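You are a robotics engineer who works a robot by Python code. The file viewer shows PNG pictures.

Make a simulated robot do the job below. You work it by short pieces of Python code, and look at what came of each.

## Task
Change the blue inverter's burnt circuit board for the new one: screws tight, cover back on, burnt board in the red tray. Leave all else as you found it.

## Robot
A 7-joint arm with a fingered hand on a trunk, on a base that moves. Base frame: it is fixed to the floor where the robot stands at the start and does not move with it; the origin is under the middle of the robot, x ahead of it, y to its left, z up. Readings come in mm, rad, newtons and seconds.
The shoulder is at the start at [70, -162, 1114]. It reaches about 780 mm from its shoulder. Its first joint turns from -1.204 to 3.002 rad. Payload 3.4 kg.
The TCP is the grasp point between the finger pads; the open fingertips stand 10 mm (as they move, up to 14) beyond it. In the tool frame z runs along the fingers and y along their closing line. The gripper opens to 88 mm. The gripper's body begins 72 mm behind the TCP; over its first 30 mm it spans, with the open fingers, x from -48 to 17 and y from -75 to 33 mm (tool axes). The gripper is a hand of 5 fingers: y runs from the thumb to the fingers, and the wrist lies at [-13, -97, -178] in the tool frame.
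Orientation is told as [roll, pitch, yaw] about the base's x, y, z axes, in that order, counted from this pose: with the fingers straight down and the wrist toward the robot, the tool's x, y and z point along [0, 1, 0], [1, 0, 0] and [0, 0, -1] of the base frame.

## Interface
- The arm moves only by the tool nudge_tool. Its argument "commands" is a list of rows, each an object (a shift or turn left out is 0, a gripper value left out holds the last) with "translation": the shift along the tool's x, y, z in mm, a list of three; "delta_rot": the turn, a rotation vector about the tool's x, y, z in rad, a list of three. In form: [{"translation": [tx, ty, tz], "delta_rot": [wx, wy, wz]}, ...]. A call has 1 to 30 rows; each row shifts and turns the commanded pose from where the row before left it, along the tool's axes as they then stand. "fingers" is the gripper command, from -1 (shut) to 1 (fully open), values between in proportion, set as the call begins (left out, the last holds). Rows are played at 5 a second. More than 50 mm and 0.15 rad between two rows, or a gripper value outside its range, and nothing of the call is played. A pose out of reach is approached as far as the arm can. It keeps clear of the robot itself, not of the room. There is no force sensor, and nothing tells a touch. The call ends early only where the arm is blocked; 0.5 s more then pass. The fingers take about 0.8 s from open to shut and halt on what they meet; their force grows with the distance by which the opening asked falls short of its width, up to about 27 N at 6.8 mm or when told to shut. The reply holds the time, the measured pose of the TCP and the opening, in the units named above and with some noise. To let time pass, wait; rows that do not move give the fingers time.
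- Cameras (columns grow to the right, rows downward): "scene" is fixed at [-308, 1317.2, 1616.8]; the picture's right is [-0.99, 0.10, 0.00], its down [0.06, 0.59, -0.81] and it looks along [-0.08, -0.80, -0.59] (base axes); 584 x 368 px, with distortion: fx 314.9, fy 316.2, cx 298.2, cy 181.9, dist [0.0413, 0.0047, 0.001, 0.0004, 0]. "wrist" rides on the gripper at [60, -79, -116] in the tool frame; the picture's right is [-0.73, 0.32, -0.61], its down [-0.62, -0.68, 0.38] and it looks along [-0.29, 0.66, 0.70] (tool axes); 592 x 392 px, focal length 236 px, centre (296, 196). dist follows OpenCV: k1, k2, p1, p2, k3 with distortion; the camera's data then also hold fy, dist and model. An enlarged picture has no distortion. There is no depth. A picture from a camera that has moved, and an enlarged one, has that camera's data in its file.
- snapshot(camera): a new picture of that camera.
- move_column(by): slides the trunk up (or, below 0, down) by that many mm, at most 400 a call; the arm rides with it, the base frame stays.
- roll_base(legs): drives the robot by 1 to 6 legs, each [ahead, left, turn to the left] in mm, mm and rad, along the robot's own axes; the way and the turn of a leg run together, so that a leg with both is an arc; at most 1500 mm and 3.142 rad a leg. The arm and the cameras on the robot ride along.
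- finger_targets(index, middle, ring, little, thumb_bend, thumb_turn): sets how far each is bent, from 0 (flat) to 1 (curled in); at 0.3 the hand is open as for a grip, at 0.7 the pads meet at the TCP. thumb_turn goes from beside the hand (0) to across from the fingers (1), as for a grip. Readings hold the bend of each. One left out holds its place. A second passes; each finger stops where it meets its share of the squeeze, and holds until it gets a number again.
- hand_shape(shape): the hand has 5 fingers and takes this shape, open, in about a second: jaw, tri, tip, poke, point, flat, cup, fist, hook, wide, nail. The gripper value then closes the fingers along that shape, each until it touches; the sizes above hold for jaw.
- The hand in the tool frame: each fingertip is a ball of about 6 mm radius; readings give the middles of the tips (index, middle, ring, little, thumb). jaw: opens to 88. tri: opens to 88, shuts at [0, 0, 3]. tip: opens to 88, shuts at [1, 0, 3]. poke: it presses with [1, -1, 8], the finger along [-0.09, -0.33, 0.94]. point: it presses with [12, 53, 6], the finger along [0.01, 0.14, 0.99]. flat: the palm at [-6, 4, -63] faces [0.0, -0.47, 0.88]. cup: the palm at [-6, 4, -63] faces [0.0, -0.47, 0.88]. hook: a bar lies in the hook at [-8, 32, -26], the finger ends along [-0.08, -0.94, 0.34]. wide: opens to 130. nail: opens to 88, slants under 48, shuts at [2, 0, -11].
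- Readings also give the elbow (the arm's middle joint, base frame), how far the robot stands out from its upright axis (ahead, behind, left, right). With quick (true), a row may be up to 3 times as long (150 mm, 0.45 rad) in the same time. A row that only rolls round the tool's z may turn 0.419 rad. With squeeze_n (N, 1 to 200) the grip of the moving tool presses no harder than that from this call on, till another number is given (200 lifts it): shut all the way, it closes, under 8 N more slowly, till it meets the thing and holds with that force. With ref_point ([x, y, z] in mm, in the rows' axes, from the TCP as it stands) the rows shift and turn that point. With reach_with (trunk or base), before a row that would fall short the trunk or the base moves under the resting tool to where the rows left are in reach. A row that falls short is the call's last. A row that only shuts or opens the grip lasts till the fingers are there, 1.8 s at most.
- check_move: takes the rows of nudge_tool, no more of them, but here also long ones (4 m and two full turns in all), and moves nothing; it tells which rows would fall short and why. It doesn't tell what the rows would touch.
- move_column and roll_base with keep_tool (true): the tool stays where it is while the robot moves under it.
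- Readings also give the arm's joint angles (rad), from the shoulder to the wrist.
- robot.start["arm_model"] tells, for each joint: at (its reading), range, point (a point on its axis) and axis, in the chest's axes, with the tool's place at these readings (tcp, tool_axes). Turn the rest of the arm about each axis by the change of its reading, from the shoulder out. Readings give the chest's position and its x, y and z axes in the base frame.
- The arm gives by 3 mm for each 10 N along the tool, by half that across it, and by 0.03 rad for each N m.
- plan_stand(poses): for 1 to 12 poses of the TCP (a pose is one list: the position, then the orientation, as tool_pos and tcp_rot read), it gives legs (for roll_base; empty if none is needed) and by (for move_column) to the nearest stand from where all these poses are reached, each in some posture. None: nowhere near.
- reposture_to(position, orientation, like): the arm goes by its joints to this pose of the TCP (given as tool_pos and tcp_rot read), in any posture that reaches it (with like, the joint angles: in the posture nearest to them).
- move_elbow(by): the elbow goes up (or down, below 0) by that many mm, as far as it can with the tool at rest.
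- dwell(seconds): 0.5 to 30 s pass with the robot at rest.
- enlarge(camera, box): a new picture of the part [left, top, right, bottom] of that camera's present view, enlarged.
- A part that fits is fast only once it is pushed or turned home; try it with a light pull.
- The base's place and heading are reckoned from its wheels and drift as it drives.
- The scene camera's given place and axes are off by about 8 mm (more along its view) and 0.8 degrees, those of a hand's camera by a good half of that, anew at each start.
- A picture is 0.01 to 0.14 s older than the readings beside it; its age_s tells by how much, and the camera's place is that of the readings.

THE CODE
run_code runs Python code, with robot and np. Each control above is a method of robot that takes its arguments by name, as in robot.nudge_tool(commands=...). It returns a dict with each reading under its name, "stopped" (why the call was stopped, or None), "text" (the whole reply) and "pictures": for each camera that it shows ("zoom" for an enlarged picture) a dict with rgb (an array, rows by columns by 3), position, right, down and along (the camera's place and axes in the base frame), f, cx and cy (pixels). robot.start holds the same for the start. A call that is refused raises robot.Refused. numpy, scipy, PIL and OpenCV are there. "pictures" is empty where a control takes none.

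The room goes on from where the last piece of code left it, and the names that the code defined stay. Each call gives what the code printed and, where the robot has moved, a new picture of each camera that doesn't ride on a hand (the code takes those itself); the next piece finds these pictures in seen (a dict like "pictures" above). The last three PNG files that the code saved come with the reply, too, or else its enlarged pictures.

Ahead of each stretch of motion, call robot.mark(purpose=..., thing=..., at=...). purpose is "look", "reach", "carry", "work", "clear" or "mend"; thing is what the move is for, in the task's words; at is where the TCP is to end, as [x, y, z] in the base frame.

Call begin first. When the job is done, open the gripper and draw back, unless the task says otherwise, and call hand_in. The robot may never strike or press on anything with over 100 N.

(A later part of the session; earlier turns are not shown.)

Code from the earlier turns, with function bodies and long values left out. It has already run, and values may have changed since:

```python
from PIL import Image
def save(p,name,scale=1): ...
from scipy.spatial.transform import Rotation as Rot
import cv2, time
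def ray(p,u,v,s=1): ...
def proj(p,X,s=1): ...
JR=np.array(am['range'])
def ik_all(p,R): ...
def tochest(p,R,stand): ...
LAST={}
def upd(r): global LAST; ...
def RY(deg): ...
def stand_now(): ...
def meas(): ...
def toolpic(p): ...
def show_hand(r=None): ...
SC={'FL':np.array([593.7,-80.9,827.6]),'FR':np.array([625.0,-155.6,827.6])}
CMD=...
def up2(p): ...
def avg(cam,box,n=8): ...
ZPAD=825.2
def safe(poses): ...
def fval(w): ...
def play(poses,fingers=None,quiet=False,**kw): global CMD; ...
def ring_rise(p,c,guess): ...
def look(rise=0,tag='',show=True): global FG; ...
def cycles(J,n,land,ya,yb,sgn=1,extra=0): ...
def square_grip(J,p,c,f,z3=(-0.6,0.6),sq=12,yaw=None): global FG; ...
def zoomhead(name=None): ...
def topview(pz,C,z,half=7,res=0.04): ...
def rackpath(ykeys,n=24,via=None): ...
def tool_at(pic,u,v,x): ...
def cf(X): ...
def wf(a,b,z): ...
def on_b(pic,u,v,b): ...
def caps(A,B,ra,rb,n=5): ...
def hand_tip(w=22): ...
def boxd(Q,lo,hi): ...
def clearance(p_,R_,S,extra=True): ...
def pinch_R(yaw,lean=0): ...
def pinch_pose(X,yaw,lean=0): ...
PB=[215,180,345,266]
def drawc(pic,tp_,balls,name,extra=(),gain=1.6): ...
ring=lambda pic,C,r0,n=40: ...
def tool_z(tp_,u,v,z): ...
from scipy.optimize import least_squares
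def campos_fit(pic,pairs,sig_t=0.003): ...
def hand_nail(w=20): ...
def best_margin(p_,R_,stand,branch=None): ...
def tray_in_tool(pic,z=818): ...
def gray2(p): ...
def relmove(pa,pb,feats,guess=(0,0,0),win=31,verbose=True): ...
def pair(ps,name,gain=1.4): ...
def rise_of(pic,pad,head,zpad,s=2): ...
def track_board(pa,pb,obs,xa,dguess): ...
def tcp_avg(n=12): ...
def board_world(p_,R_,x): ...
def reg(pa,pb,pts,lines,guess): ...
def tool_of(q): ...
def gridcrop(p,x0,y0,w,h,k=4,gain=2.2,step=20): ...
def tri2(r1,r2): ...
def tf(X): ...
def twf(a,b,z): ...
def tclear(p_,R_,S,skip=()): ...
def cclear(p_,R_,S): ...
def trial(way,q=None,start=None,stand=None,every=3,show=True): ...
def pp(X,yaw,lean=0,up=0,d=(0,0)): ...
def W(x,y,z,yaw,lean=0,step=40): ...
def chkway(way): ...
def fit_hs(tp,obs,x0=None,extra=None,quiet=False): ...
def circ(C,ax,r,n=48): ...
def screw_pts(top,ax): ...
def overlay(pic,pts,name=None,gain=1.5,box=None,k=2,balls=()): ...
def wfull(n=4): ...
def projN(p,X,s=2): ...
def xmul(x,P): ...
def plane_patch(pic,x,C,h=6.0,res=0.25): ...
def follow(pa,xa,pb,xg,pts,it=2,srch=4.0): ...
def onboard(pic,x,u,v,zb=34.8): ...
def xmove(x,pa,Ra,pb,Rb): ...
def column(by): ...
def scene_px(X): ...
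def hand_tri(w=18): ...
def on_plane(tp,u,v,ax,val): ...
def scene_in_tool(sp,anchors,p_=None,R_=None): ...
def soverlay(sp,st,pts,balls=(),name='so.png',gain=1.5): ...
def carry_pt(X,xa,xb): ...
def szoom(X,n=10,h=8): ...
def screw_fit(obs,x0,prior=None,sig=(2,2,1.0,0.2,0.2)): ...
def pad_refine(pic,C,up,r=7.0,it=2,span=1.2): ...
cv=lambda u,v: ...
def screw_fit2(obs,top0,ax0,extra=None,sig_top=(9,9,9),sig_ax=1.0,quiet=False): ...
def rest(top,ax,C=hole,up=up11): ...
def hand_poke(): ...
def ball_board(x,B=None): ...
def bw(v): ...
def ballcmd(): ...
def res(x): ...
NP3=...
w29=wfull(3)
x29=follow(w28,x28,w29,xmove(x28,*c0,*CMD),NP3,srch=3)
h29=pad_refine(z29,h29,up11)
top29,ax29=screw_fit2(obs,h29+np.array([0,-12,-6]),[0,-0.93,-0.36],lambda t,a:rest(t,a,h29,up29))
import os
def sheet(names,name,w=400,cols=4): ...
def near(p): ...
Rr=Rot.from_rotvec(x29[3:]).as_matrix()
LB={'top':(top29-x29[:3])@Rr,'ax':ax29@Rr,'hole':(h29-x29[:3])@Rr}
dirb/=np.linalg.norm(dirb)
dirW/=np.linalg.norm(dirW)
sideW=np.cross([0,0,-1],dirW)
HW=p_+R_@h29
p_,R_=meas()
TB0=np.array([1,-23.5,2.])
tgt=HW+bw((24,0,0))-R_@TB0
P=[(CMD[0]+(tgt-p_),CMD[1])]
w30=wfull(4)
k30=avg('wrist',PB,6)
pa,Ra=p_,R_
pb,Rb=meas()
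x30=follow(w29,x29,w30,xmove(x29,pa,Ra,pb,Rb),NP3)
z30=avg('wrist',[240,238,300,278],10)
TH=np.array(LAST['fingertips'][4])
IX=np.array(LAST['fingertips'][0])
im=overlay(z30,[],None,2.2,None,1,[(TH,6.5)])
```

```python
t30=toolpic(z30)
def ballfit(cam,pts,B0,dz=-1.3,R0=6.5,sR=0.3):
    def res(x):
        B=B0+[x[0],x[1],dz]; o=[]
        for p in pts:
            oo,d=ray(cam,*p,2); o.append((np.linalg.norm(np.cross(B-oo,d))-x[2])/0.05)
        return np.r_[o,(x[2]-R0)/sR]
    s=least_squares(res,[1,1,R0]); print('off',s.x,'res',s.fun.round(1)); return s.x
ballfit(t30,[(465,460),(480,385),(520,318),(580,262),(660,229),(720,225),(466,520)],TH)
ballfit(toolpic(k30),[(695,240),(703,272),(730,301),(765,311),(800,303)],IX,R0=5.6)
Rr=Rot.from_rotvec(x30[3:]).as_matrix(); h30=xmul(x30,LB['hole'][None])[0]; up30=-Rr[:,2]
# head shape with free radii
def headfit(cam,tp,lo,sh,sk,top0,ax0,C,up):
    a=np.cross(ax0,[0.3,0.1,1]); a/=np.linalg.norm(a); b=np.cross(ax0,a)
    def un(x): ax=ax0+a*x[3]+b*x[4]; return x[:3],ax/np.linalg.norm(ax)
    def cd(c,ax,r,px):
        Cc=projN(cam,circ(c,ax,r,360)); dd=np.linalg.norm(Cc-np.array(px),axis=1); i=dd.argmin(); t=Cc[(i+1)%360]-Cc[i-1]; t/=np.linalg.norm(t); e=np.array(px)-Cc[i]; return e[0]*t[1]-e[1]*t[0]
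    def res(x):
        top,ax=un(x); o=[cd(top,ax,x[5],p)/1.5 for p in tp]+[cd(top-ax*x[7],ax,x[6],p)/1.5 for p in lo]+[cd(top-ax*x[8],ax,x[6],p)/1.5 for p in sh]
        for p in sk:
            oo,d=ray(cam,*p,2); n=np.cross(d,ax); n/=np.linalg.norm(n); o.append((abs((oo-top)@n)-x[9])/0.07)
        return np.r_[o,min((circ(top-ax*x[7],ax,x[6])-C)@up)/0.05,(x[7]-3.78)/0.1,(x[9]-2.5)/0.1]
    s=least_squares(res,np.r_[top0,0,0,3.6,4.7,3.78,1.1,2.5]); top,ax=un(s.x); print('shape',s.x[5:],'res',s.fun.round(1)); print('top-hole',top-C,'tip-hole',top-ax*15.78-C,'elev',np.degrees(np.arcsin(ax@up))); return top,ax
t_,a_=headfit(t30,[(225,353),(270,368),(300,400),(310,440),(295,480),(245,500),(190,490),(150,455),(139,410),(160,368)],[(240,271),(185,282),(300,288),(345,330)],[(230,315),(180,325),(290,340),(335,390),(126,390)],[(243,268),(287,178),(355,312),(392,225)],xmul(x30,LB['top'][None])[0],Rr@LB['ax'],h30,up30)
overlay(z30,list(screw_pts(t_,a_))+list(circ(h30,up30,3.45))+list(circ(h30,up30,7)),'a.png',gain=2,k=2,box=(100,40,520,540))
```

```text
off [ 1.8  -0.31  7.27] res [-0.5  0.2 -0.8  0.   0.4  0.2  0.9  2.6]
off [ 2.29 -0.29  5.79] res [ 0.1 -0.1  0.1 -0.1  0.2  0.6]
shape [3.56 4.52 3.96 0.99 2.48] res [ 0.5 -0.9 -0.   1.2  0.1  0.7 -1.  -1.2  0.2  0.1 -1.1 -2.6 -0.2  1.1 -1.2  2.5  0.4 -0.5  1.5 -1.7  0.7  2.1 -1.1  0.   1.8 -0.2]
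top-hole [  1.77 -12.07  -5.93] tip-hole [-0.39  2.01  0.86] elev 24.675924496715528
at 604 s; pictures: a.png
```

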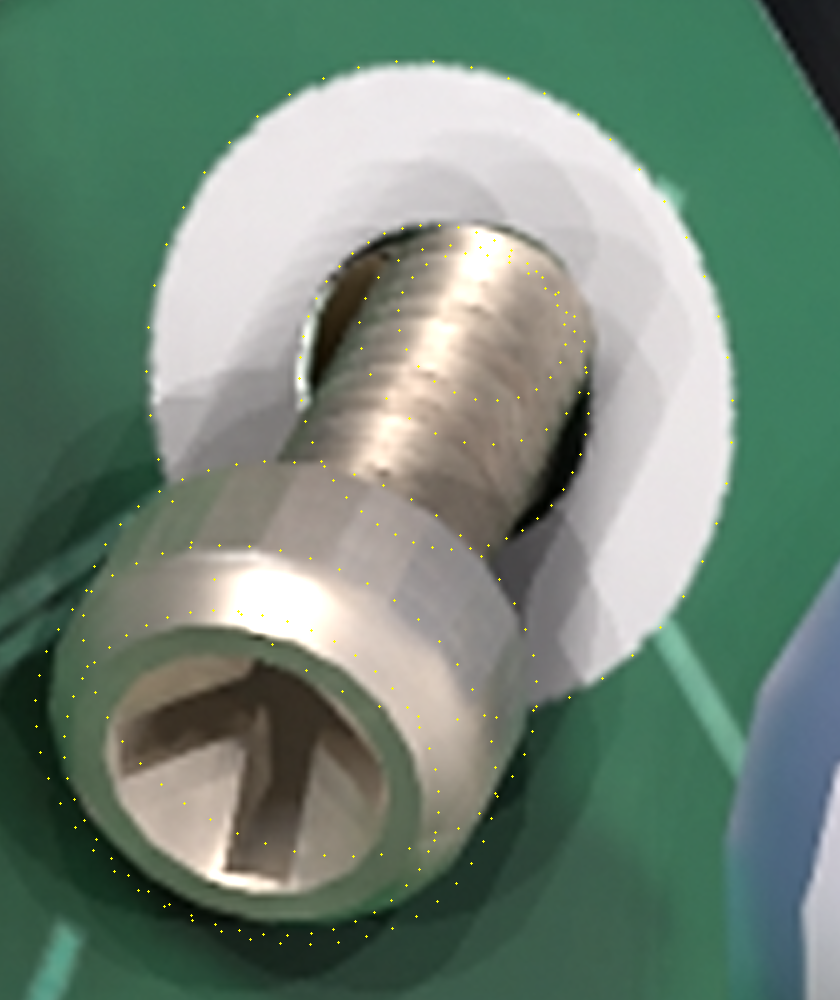

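```python
LB['top']=(t_-x30[:3])@Rr; dirb=LB['top']-LB['hole']; dirb[2]=0; dirb/=np.linalg.norm(dirb)
p_,R_=meas(); dirW=R_@Rr@dirb; dirW[2]=0; dirW/=np.linalg.norm(dirW); sideW=np.cross([0,0,-1],dirW)
THB=TH+[1.8,-0.3,-1.3]
v=ball_board(x30,THB); print(v)
# sideways correction first (arm), then straight down (column)
d=bw((-1.5,-v[1],0.5)); print(d)
play([(CMD[0]+d,CMD[1])])
pa,Ra=p_,R_
column(-(v[2]+0.5-12.0))
pb,Rb=meas(); w31=wfull(4); k31=avg('wrist',PB,6)
x31=follow(w30,x30,w31,xmove(x30,pa,Ra,pb,Rb),NP3); show_hand(); print(ball_board(x31,THB))
overlay(k31,list(circ(xmul(x31,LB['hole'][None])[0],up30,7)),'a.png',2.0,None,1,[(THB,7.2)])
```

```text
[25.78 -0.44 52.08]
[0.86 1.3  0.5 ]
t 604.4 pos [591.0, -76.5, 879.5] err [ 3.14 -1.67 -7.9 ] [ 0.47 -0.5   0.53] w 33.0 q [1.045, 1.796, -2.124, 1.723, 1.059, 0.171, 0.358] h 1278.2
col t 605.3 [591.8 -76.  839. ] err [ 3.94 -1.17 -7.83] [0.969, 1.796, -2.054, 1.73, 1.086, 0.178, 0.344] 1234.7 None
follow: n 10 rms 0.37 x [ -8.27 -82.16 -22.47] [  0.68   0.34 -64.36]
 bend [0.54, 0.93, 0.95, 0.96, 0.56, 1.0] tips [[-0.4, 22.8, 3.1], [-8.4, -3.1, -38.7], [-21.2, -6.7, -46.8], [-30.2, -6.6, -51.8], [0.7, -23.2, 3.3]] w 32.7
[21.95 -0.59 12.26]
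at 605 s; pictures: scene, a.png
```

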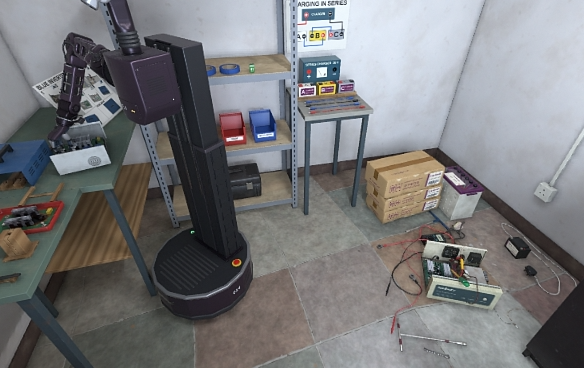

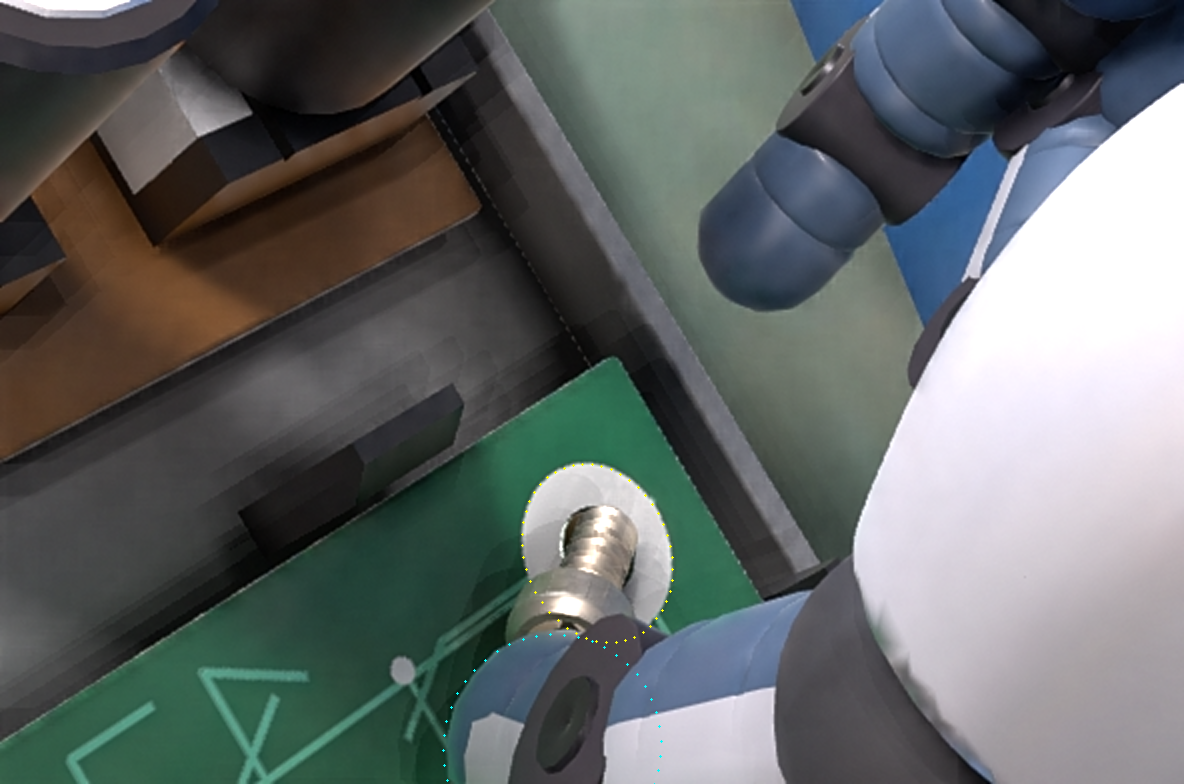

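```python
THB=np.array([0.9,-24.4,1.4])
v0=ball_board(x31,THB); print(v0)
C0=[CMD[0].copy(),CMD[1].copy()]
def arc(pts): return [(C0[0]+bw(np.array([s_,0,h_])-v0),C0[1]) for s_,h_ in pts]
P=arc([(19.5,11.4),(17.8,11.3),(16.4,11.4),(15.3,12.7),(14,14)]); safe(P)
pa,Ra=meas(); play(P); pb,Rb=meas(); show_hand()
k32=avg('wrist',PB,2); w32=wfull(2)
x32=follow(w31,x31,w32,xmove(x31,pa,Ra,pb,Rb),NP3); print(ball_board(x32,THB))
overlay(k32,list(circ(xmul(x32,LB['hole'][None])[0],up30,7)),'a.png',2.0,(350,350,800,784),2,[(THB,7.2)])
```

```text
[21.6  -0.85 11.66]
t 606.6 pos [596.7, -71.1, 843.8] err [ 3.58 -1.83 -5.37] [ 0.43 -0.46  0.53] w 32.9 q [0.955, 1.789, -2.023, 1.728, 1.072, 0.161, 0.367] h 1235.8
 bend [0.54, 0.93, 0.95, 0.96, 0.55, 1.0] tips [[-0.4, 22.8, 3.1], [-8.4, -3.1, -38.7], [-21.2, -6.7, -46.8], [-30.2, -6.6, -51.8], [-0.9, -24.2, 3.0]] w 32.9
follow: n 10 rms 0.08 x [ -8.36 -89.11 -19.28] [  0.71   0.39 -64.35]
[14.76  0.22 14.99]
at 607 s; pictures: scene, a.png
```

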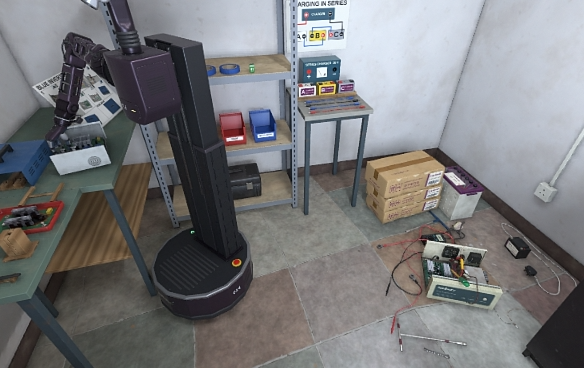

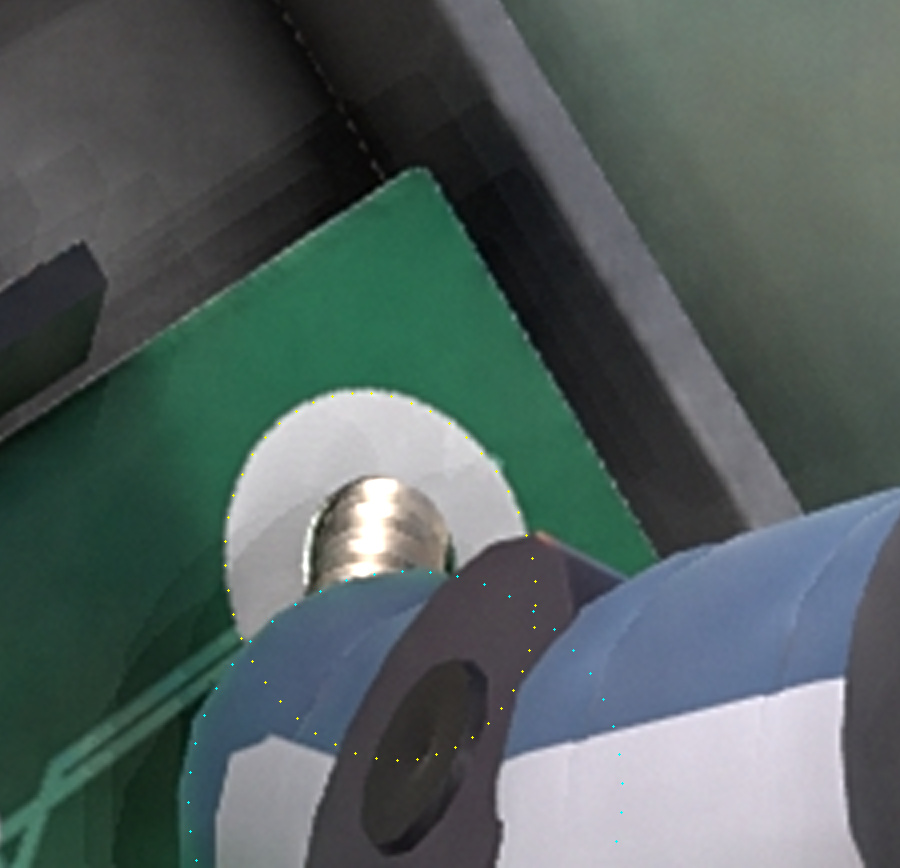

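```python
def model_screw(x,th,tip=(-1.5,-1.3),side=0):
    Rr=Rot.from_rotvec(x[3:]).as_matrix(); hq=xmul(x,LB['hole'][None])[0]; up=-Rr[:,2]; s_=Rr@dirb; sd=Rr@np.array([-dirb[1],dirb[0],0])
    ax=s_*np.cos(np.radians(th))+up*np.sin(np.radians(th))+sd*np.sin(np.radians(side)); ax/=np.linalg.norm(ax); t0=hq+s_*tip[0]+up*tip[1]; return t0+ax*15.78,ax
def draw_screw(pic,top,ax,name=None,box=(450,480,700,720),k=3):
    c=np.array(toolpic(pic)['position']); n=np.cross(ax,top-c); n/=np.linalg.norm(n)
    pts=list(screw_pts(top,ax))+[top-ax*t+n*2.5*s for t in np.arange(4,15,0.4) for s in(-1,1)]
    return overlay(pic,pts,name,2.0,box,k)
zz=avg('wrist',PB,8)
ims=[draw_screw(zz,*model_screw(x32,th)) for th in (35,45,55)]
Image.fromarray(np.hstack(ims)).save('a.png'); print(LAST['time_s'])
```

```text
606.6
at 607 s; pictures: none, as the robot has not moved
```

View /tmp/a.png

```text
The path /tmp/a.png does not exist. Please provide a valid path.
```

```python
print(os.getcwd(), np.hstack(ims).shape)
Image.fromarray(np.hstack(ims)).resize((1800,576)).save('b.png')
```

```text
/workdir/runs/start0 (720, 2250, 3)
at 607 s; pictures: b.png
```

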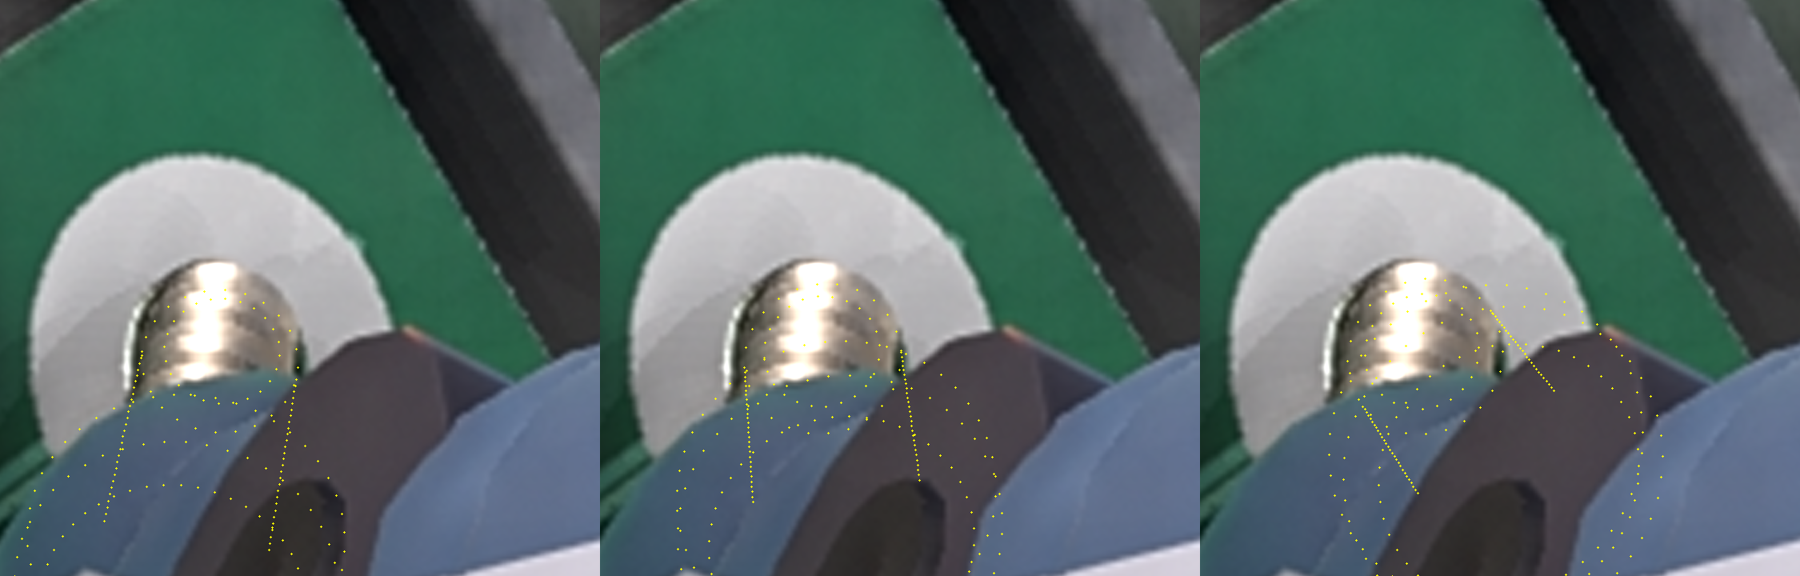

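```python
v0=ball_board(x32,THB); C0=[CMD[0].copy(),CMD[1].copy()]
P=arc([(13.2,14.7),(11.6,15.5),(9.9,16.5),(8.2,17.4)]); safe(P)
pa,Ra=meas(); play(P); pb,Rb=meas(); show_hand()
k33=avg('wrist',PB,3); w33=wfull(2)
x33=follow(w32,x32,w33,xmove(x32,pa,Ra,pb,Rb),NP3); print(ball_board(x33,THB))
overlay(k33,list(circ(xmul(x33,LB['hole'][None])[0],up30,7)),'a.png',2.0,(350,400,800,784),2,[(THB,7.2)])
```

```text
t 607.7 pos [599.8, -66.5, 845.8] err [ 1.53 -1.3  -5.78] [ 0.51 -0.46  0.53] w 33.0 q [0.939, 1.784, -1.991, 1.73, 1.056, 0.145, 0.391] h 1235.8
 bend [0.54, 0.93, 0.95, 0.96, 0.55, 1.0] tips [[-0.4, 22.8, 3.1], [-8.4, -3.1, -38.7], [-21.2, -6.7, -46.8], [-30.2, -6.6, -51.8], [-0.9, -24.2, 3.0]] w 33.0
follow: n 10 rms 0.08 x [ -8.91 -95.9  -17.04] [  0.8    0.36 -64.39]
[ 8.12  1.7  17.41]
at 608 s; pictures: scene, a.png
```

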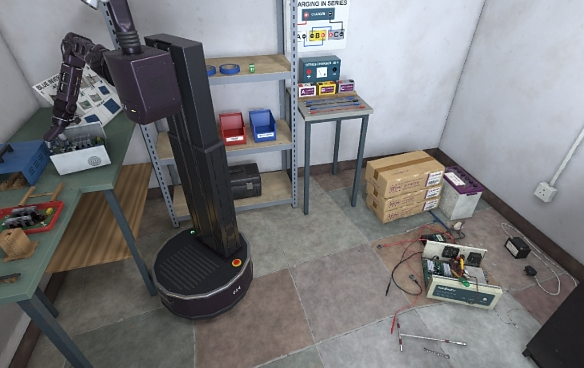

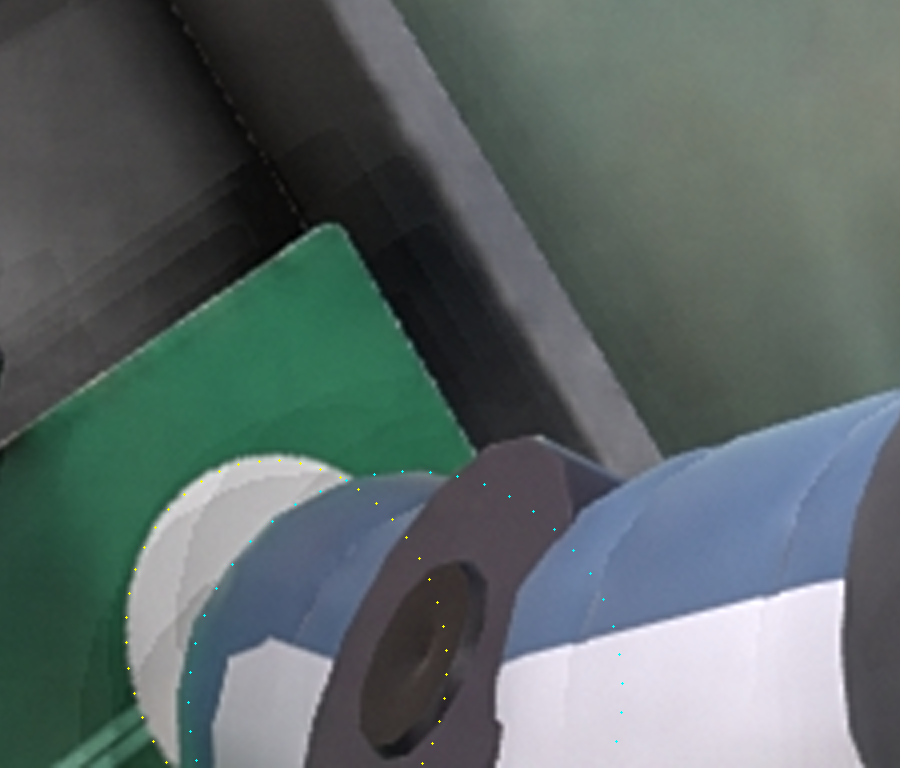

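```python
zz=avg('wrist',[235,225,315,285],8)
ims=[draw_screw(zz,*model_screw(x33,th,tp_),box=(200,100,900,784),k=1) for th,tp_ in ((24,(-2.1,-0.8)),(50,(-1.8,-1.5)),(70,(-0.7,-2.3)))]
Image.fromarray(np.hstack(ims)).resize((1680,547)).save('b.png')
s33=szoom((592,-80,835),14,7)
Image.fromarray(np.clip(np.asarray(s33['rgb'])*1.8,0,255).astype(np.uint8)).resize((1168,736),Image.BICUBIC).save('c.png')
```

```text
at 608 s; pictures: b.png, c.png
```

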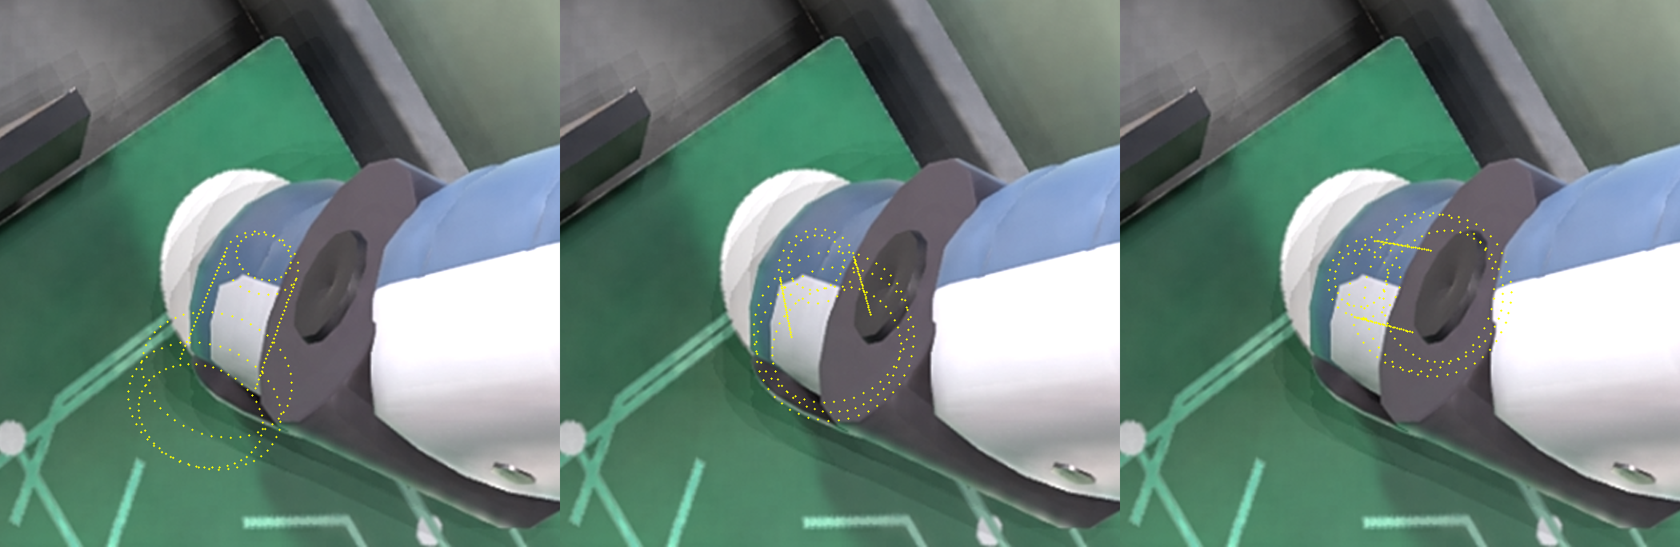

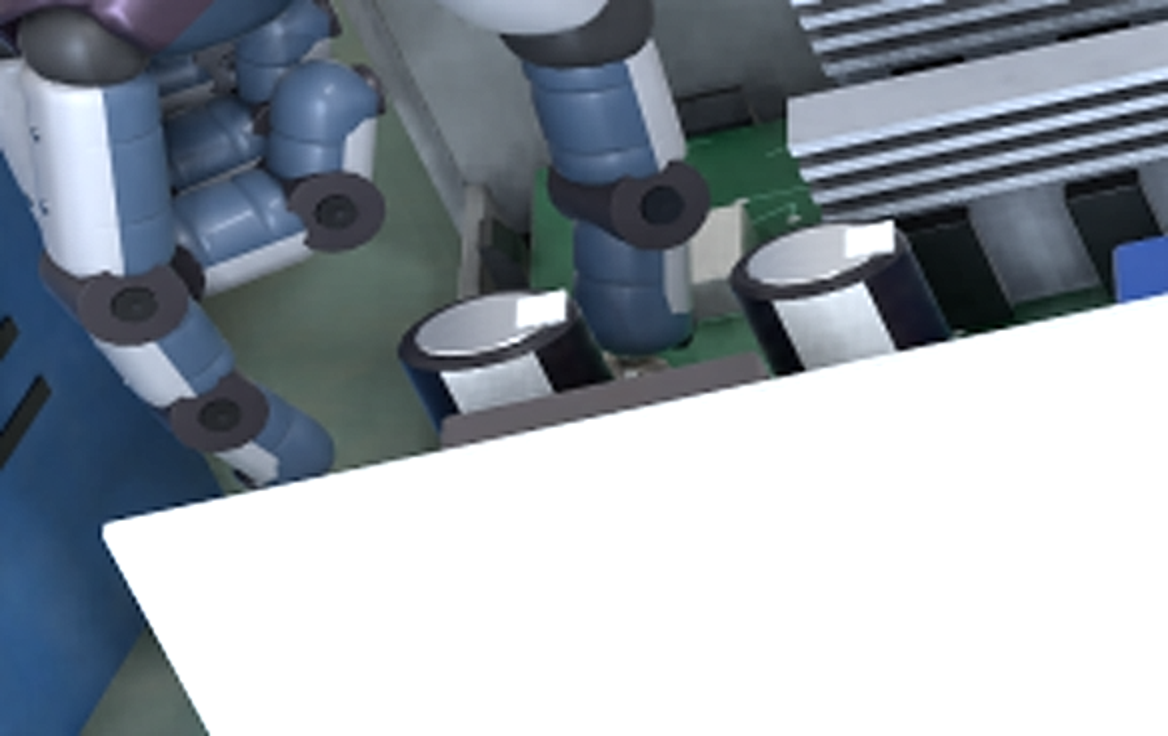

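```python
s33=szoom((592,-80,835),24,5)
IXB=np.array(LAST['fingertips'][0])+[2.0,0.3,-1.0]
Image.fromarray(np.clip(up2(s33)*1.8,0,255).astype(np.uint8)).save('c.png')
st33=scene_in_tool(s33,[])
for nm,X in (('thumb',THB),('index',IXB)): print(nm,proj(st33,X,2))
hq=xmul(x33,LB['hole'][None])[0]; Rr=Rot.from_rotvec(x33[3:]).as_matrix(); up=-Rr[:,2]
b0=proj(st33,THB,2)
for nm,(t,a) in (('55',model_screw(x33,55,(-1.5,-1.8))),('70',model_screw(x33,70,(-0.7,-2.3))),('80',model_screw(x33,80,(-0.3,-2.5))),('90',model_screw(x33,90,(0,-2.5))),('sunk',(hq+up*7,up))): print(nm,proj(st33,t,2)-b0, 'gap',(THB-t)@a-7.2)
print(np.linalg.norm(proj(st33,THB+up,2)-b0))
```

```text
thumb [640.18 304.  ]
index [291.63 446.66]
55 [10.03 34.7 ] gap -1.7291685709632532
70 [-15.83  33.77] gap -1.4453470081061033
80 [-34.58  36.58] gap -1.9138232369234416
90 [-53.98  41.51] gap -3.0735150535139777
sunk [-35.46  78.84] gap 3.2064849464860172
6.655130796869882
at 608 s; pictures: c.png
```

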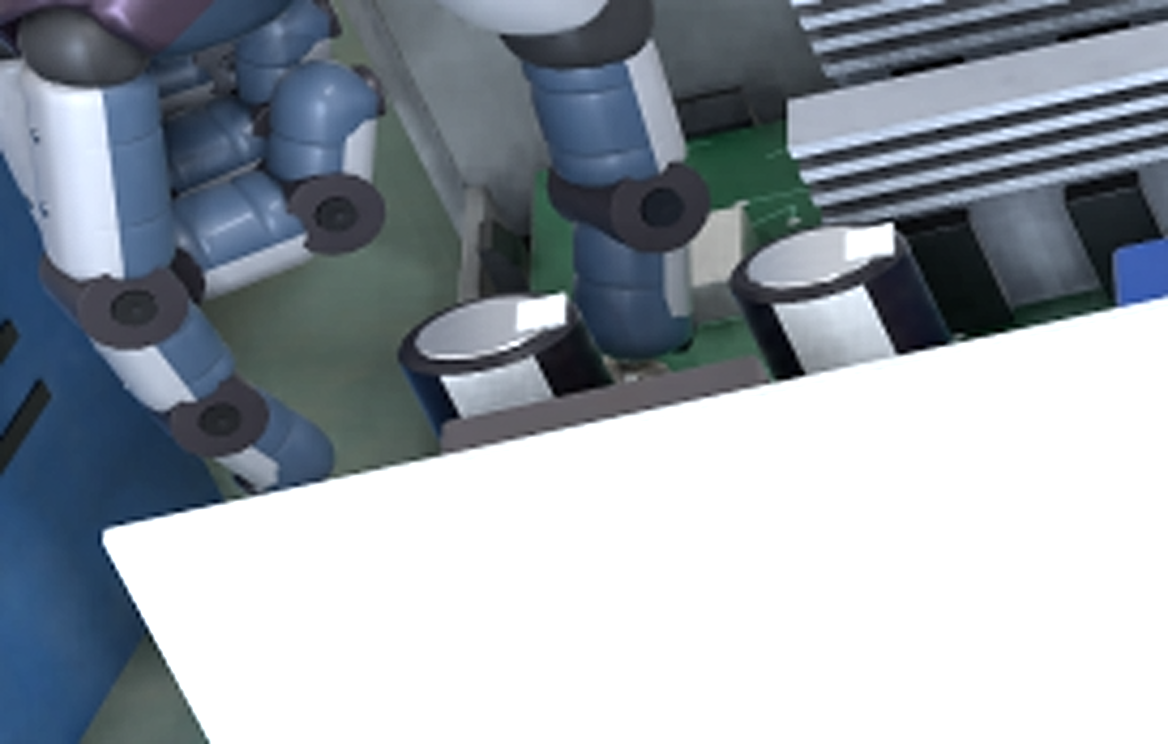

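```python
def sview(sp,st,pts,box,k=4,balls=(),gain=1.9):
    im=np.ascontiguousarray(np.clip(cv2.resize(up2(sp),None,fx=k,fy=k,interpolation=cv2.INTER_CUBIC)*gain,0,255).astype(np.uint8))
    for X in pts: u,v=(proj(st,X,2)+0.5)*k-0.5; cv2.circle(im,(int(round(u)),int(round(v))),1,(255,255,0),-1)
    for B,r0 in balls:
        d=B-np.array(st['position']); d/=np.linalg.norm(d)
        for X in circ(B,d,r0): u,v=(proj(st,X,2)+0.5)*k-0.5; cv2.circle(im,(int(round(u)),int(round(v))),1,(0,255,255),-1)
    return im[box[1]*k:box[3]*k,box[0]*k:box[2]*k]
st33=scene_in_tool(s33,[(THB,(631,304))])
Image.fromarray(sview(s33,st33,[],(540,240,740,420),5,[(THB,7.2)])).save('c.png')
s_=Rr@dirb; sd=Rr@np.array([-dirb[1],dirb[0],0])
for side in (0,1.5):
    r=least_squares(lambda x:proj(st33,hq+s_*x[0]+up*x[1]+sd*side,2)-[632,376],[0,7]); print(side,r.x)
```

```text
anchor shifts [[0.41, -0.95, 0.3]]
0 [4.47 6.19]
1.5 [4.28 6.9 ]
at 608 s; pictures: c.png
```

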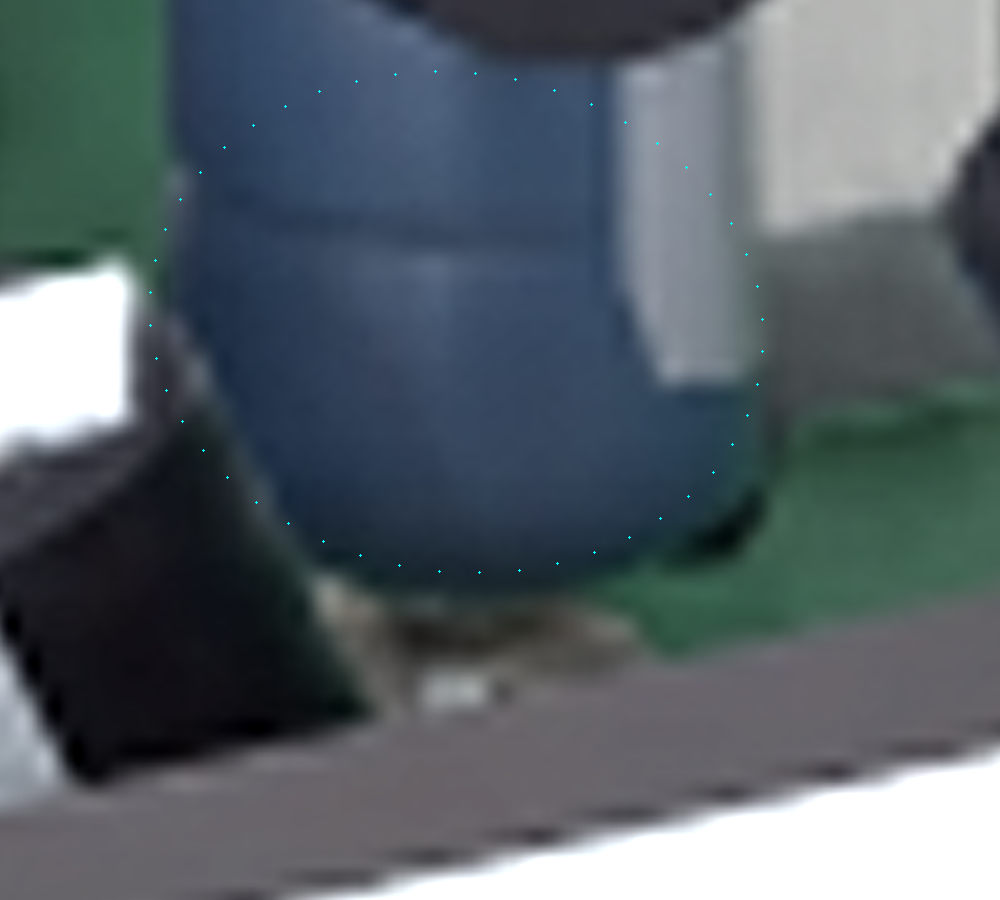

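```python
v0=ball_board(x33,THB); C0=[CMD[0].copy(),CMD[1].copy()]
def arc3(pts): return [(C0[0]+bw(np.array(q_)-v0),C0[1]) for q_ in pts]
P=arc3([(6.5,0.9,17.3),(5,0.2,17.1)]); safe(P)
pa,Ra=meas(); play(P); pb,Rb=meas(); show_hand()
k34=avg('wrist',PB,3); w34=wfull(2)
x34=follow(w33,x33,w34,xmove(x33,pa,Ra,pb,Rb),NP3); print(ball_board(x34,THB))
overlay(k34,list(circ(xmul(x34,LB['hole'][None])[0],up30,7)),'a.png',2.0,(350,400,800,784),2,[(THB,7.2)])
s34=szoom((592,-80,835),24,5)
Image.fromarray(np.hstack([sview(s_p,st33,[],(500,240,740,420),3) for s_p in (s33,s34)])).save('c.png')
```

```text
t 608.6 pos [603.8, -66.3, 844.9] err [ 2.18 -1.97 -6.37] [ 0.51 -0.46  0.53] w 33.0 q [0.902, 1.773, -1.958, 1.714, 1.028, 0.155, 0.431] h 1235.8
 bend [0.54, 0.93, 0.95, 0.96, 0.55, 1.0] tips [[-0.4, 22.8, 3.1], [-8.4, -3.1, -38.7], [-21.2, -6.7, -46.8], [-30.2, -6.6, -51.8], [-0.9, -24.2, 3.0]] w 33.0
follow: n 10 rms 0.13 x [ -5.84 -98.19 -17.76] [  0.8    0.36 -64.38]
[ 5.4  -1.   16.72]
at 609 s; pictures: scene, a.png, c.png
```

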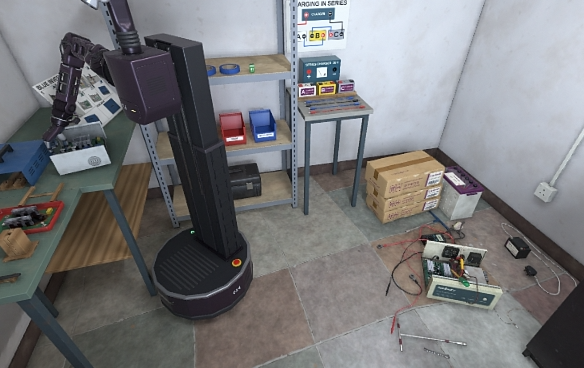

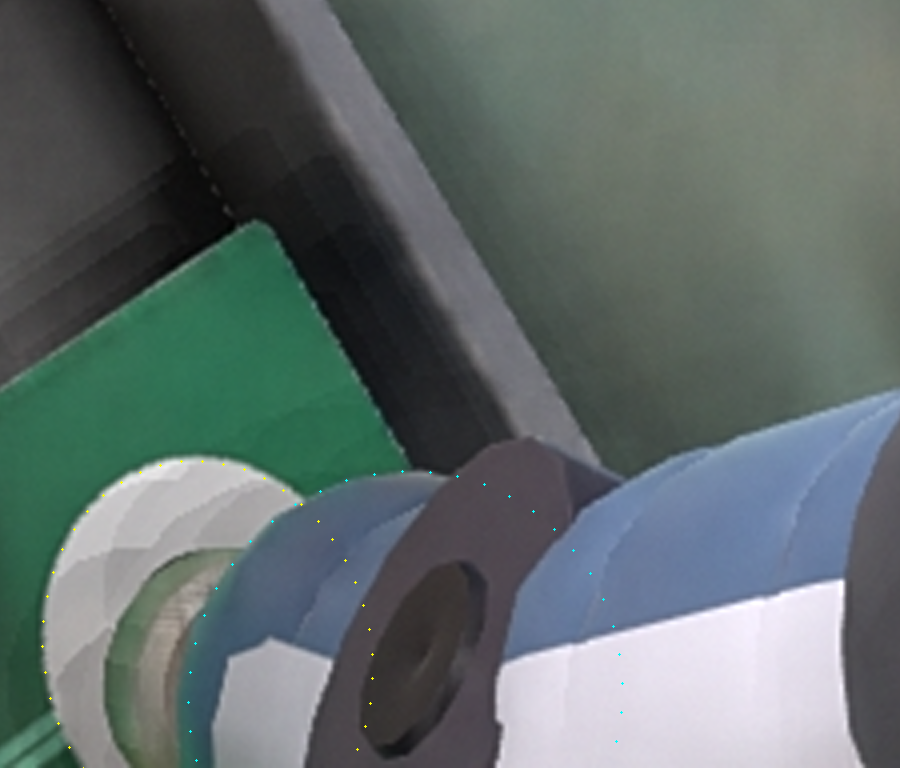

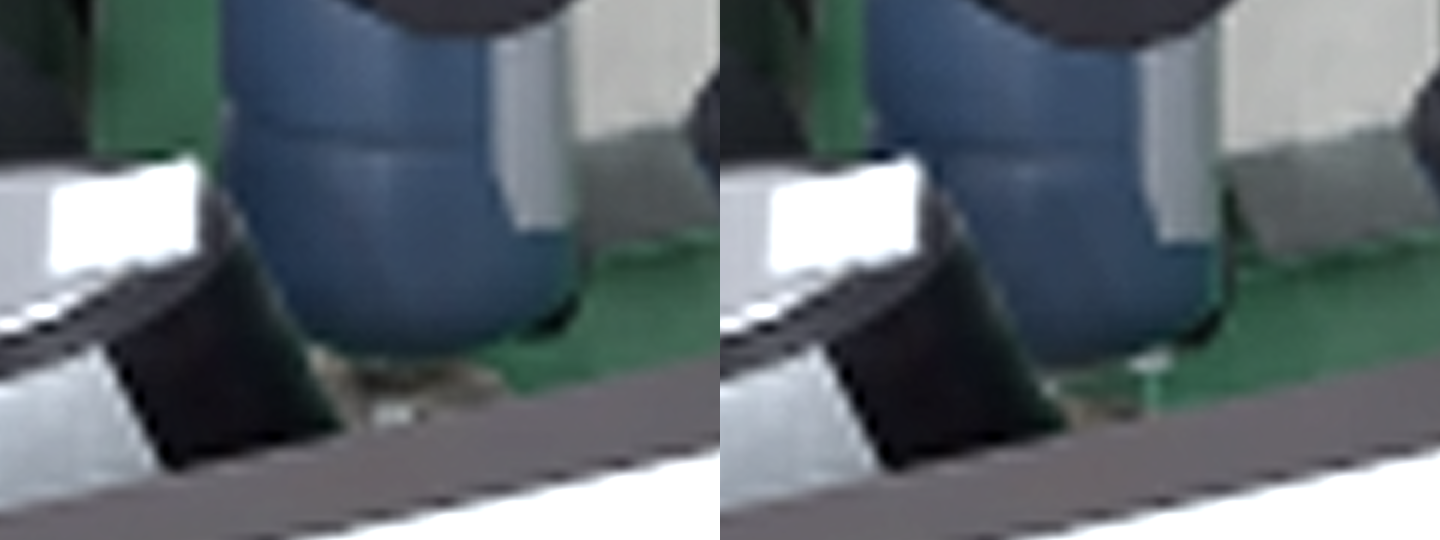

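```python
robot.mark(purpose='clear',thing='screw',at=[603.0,-66.0,885.0])
pa,Ra=meas(); column(42); pb,Rb=meas()
w35=wfull(3); x35=follow(w34,x34,w35,xmove(x34,pa,Ra,pb,Rb),NP3)
Rr=Rot.from_rotvec(x35[3:]).as_matrix(); hq=xmul(x35,LB['hole'][None])[0]; up=-Rr[:,2]
u,v=proj(toolpic(w35),hq+up*4,1); z35=avg('wrist',[int(u-24),int(v-16),int(u+24),int(v+16)],8)
overlay(z35,list(circ(hq,up,7))+list(circ(hq+up*7,up,3.56))+list(circ(hq+up*3.1,up,4.52)),'a.png',1.8,None,1)
```

```text
col t 609.7 [604.3 -66.1 886.4] err [ 2.68 -1.77 -6.87] [0.874, 1.773, -1.936, 1.716, 1.042, 0.159, 0.421] 1274.6 None
follow: n 10 rms 0.09 x [ -5.21 -98.79  24.3 ] [  0.84   0.31 -64.34]
at 610 s; pictures: scene, a.png
```

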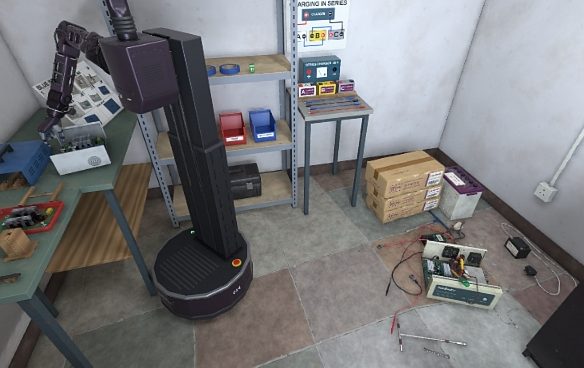

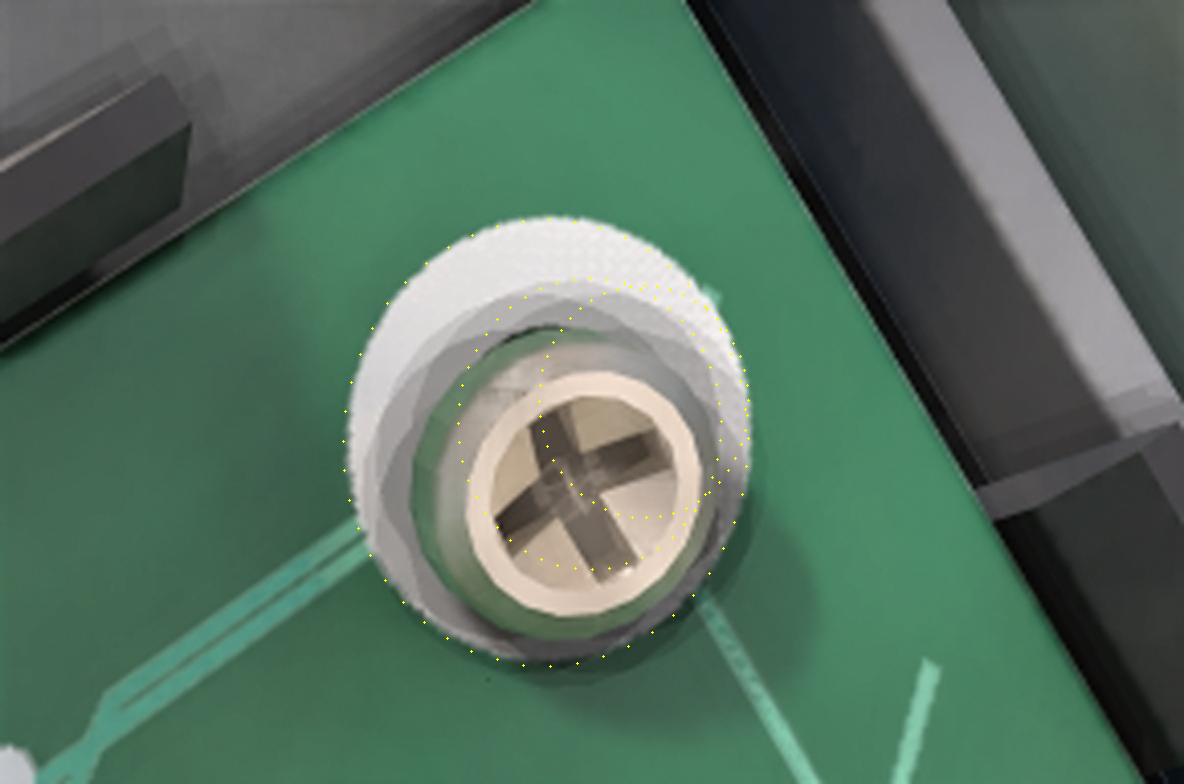

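```python
TOPR=(0,3.56); LOW=(3.9,4.52); SH=(1.0,4.52)
tz=toolpic(z35)
obs=[(tz,TOPR,p_,1.5) for p_ in [(600,371),(660,388),(700,460),(690,535),(640,595),(570,616),(500,585),(468,505),(485,432),(540,385)]]+[(tz,LOW,p_,1.5) for p_ in [(413,490),(430,410),(490,345),(560,328)]]+[(tz,SH,p_,2) for p_ in [(437,500),(460,410),(520,357),(600,341),(717,470),(565,640),(680,590)]]
t_,a_=screw_fit2(obs,hq+up*7,up)
s_=Rr@dirb; sd=Rr@np.array([-dirb[1],dirb[0],0]); B_=np.array([s_,sd,up])
print('top',B_@(t_-hq),'ax',B_@a_,'tilt',np.degrees(np.arccos(a_@up)),'tip',B_@(t_-a_*15.78-hq),'at board',B_@(t_-a_*((t_-hq)@up)/(a_@up)-hq))
overlay(z35,list(circ(t_,a_,3.56))+list(circ(t_-a_*3.9,a_,4.52))+list(circ(t_-a_*1.0,a_,4.52)),'a.png',1.8,None,1)
```

```text
top [  2.9  -24.18  50.09] axis [ 0.02 -0.32 -0.95] tip [  2.57 -19.19  65.06] res [-0.2 -2.2 -0.1 -0.4 -1.1 -1.5 -0.4 -0.3 -3.1 -0.6  2.2 -1.2 -2.7  1.   3.7  0.5  1.2  2.6  3.5  0.9 -1.2  0.1 -0.5 -0.4  0.1  0.3]
top [ 4.71  0.57 10.12] ax [ 0.33 -0.03  0.94] tilt 19.315471951613283 tip [-0.49  1.02 -4.78] at board [1.18 0.88 0.  ]
at 610 s; pictures: a.png
```

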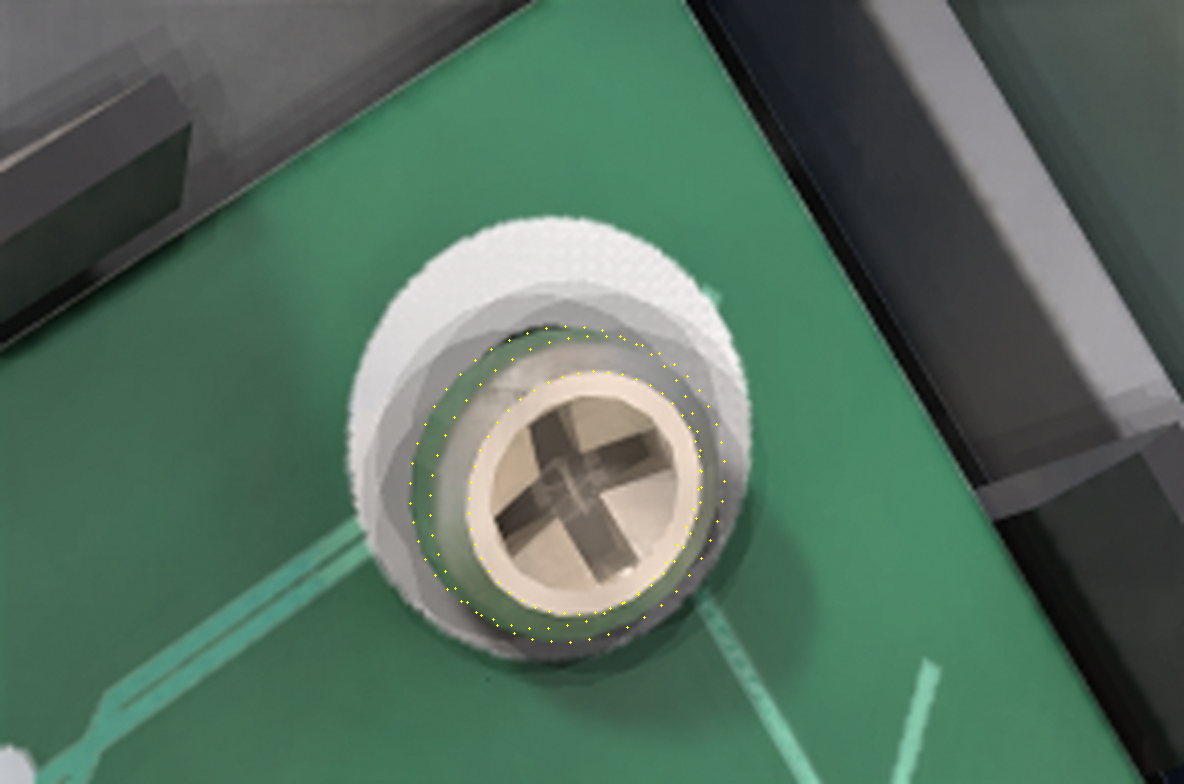

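```python
print(stand_now())
def RG(yaw,lean=0,pitch=0):
    """lean>0: hand's body goes toward tool +x; pitch>0: toward tool -y (the thumb side)"""
    return RY(yaw)@Rot.from_rotvec(np.radians([-pitch,-lean,0])).as_matrix()
print(RY(0).T@RG(0,0,20)@[0,0,-1], RY(0).T@RG(0,20,0)@[0,0,-1])
S_=hand_tri(8); TIPT=np.array([0.5,0,10.])
for nm in ('FR','NL'):
  X=np.r_[SC[nm][:2],ZPAD+1]
  print(nm)
  for yaw in range(-180,180,10):
    best=None
    for lean in range(-40,41,5):
      for pitch in range(-40,41,5):
        t=np.hypot(lean,pitch)
        if t>42 or (best and t>=best[0]): continue
        R2=RG(yaw,lean,pitch); c=cclear(X-R2@TIPT,R2,S_)[0]
        if c[0]>2: best=(round(t),lean,pitch,c)
    if best:
        R2=RG(yaw,best[1],best[2]); m=ik_all(*tochest(X-R2@TIPT,R2,stand_now()))[1]
        print(yaw,best,''.join('#' if a>.05 and b>.05 else 'a' if a>.05 else 'b' if b>.05 else '.' for a,b in list(zip(*m))[:44]))
```

```text
(70.2, 88.9, np.float64(0.8018040463626646), 1274.6)
[ 0.   -0.34 -0.94] [ 0.34  0.   -0.94]
FR
-180 (5, -5, 0, (4.6, 'panel')) ............................................
-170 (0, 0, 0, (2.4, 'tabR')) ............................................
-160 (11, -10, 5, (2.4, 'tabR')) ............................................
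-150 (25, -5, 25, (2.2, 'tabF2')) ............................................
-80 (25, 0, 25, (2.4, 'hs2')) .....................................#######
-60 (32, 10, 30, (3.6, 'tabR')) ................................############
-50 (32, 10, 30, (3.2, 'tabR')) ............................################
-40 (36, 30, 20, (2.2, 'panel')) ...............................#############
60 (25, 25, 0, (2.2, 'tabR')) .##...........####################..........
120 (35, 25, -25, (2.4, 'tabR')) .####b.......##############.................
130 (16, 5, -15, (2.1, 'panel')) .....b#############.........................
140 (14, -10, -10, (3.3, 'tabF2')) ..bb####....................................
150 (11, -10, -5, (2.4, 'panel')) ............................................
160 (11, -10, -5, (5.4, 'panel')) ............................................
170 (7, -5, -5, (2.7, 'hs2')) ..bb........................................
NL
-180 (5, 5, 0, (2.8, 'tabN')) ....bb#...###...............................
-120 (5, 5, 0, (2.3, 'tabL2')) ........bbb.................................
-110 (0, 0, 0, (2.2, 'tabL2')) .......##b..................................
-100 (5, 0, 5, (2.2, 'tabL2')) .......#...................................#
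-90 (16, 5, 15, (2.4, 'tabL2')) .........................................###
-80 (22, 20, 10, (2.6, 'tabN')) ..........................................##
-70 (18, 15, 10, (2.2, 'tabN')) .......................................####.
-60 (14, 10, 10, (2.1, 'tabN')) ...................................####.....
-50 (5, 5, 0, (2.1, 'tabN')) .....aa..........................aaaa##aaaaa
-40 (0, 0, 0, (3.5, 'tabN')) ................aaaaaaaaaaaaaaaaaaaaaaaaaaaa
-30 (0, 0, 0, (5.7, 'tabN')) .................aaaaaaaaaaaaaaaaaaaaaaaaaaa
-20 (0, 0, 0, (4.9, 'hs1')) .................aaaaaaaaaaaaaaaaaaaaaaaaa..
-10 (0, 0, 0, (3.3, 'hs1')) .................aaaaa####aaaa#######.......
0 (0, 0, 0, (2.3, 'hs1')) ..................####aaaaa#######..........
10 (0, 0, 0, (2.1, 'hs1')) ..................#aaaa##########...........
20 (7, -5, 5, (2.7, 'tabL2')) ..................#############.............
30 (10, 0, 10, (2.1, 'tabL2')) .................#############..............
40 (18, 10, 15, (2.1, 'tabN')) .................#############..............
100 (11, 5, 10, (2.2, 'tabL2')) ...............####.........................
110 (14, 10, 10, (2.8, 'tabL2')) ..............####..........................
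120 (10, 10, 0, (2.4, 'tabL2')) #bb............####.........................
130 (7, 5, 5, (3.5, 'tabL2')) .bb..........###............................
140 (7, 5, 5, (2.6, 'relay2')) ..b.........##..............................
150 (7, 5, 5, (2.1, 'relay2')) ..........###...............................
160 (7, 5, 5, (2.3, 'relay2')) .....b#######...............................
170 (7, 5, 5, (3.1, 'relay2')) .....b######................................
at 610 s; pictures: none, as the robot has not moved
```

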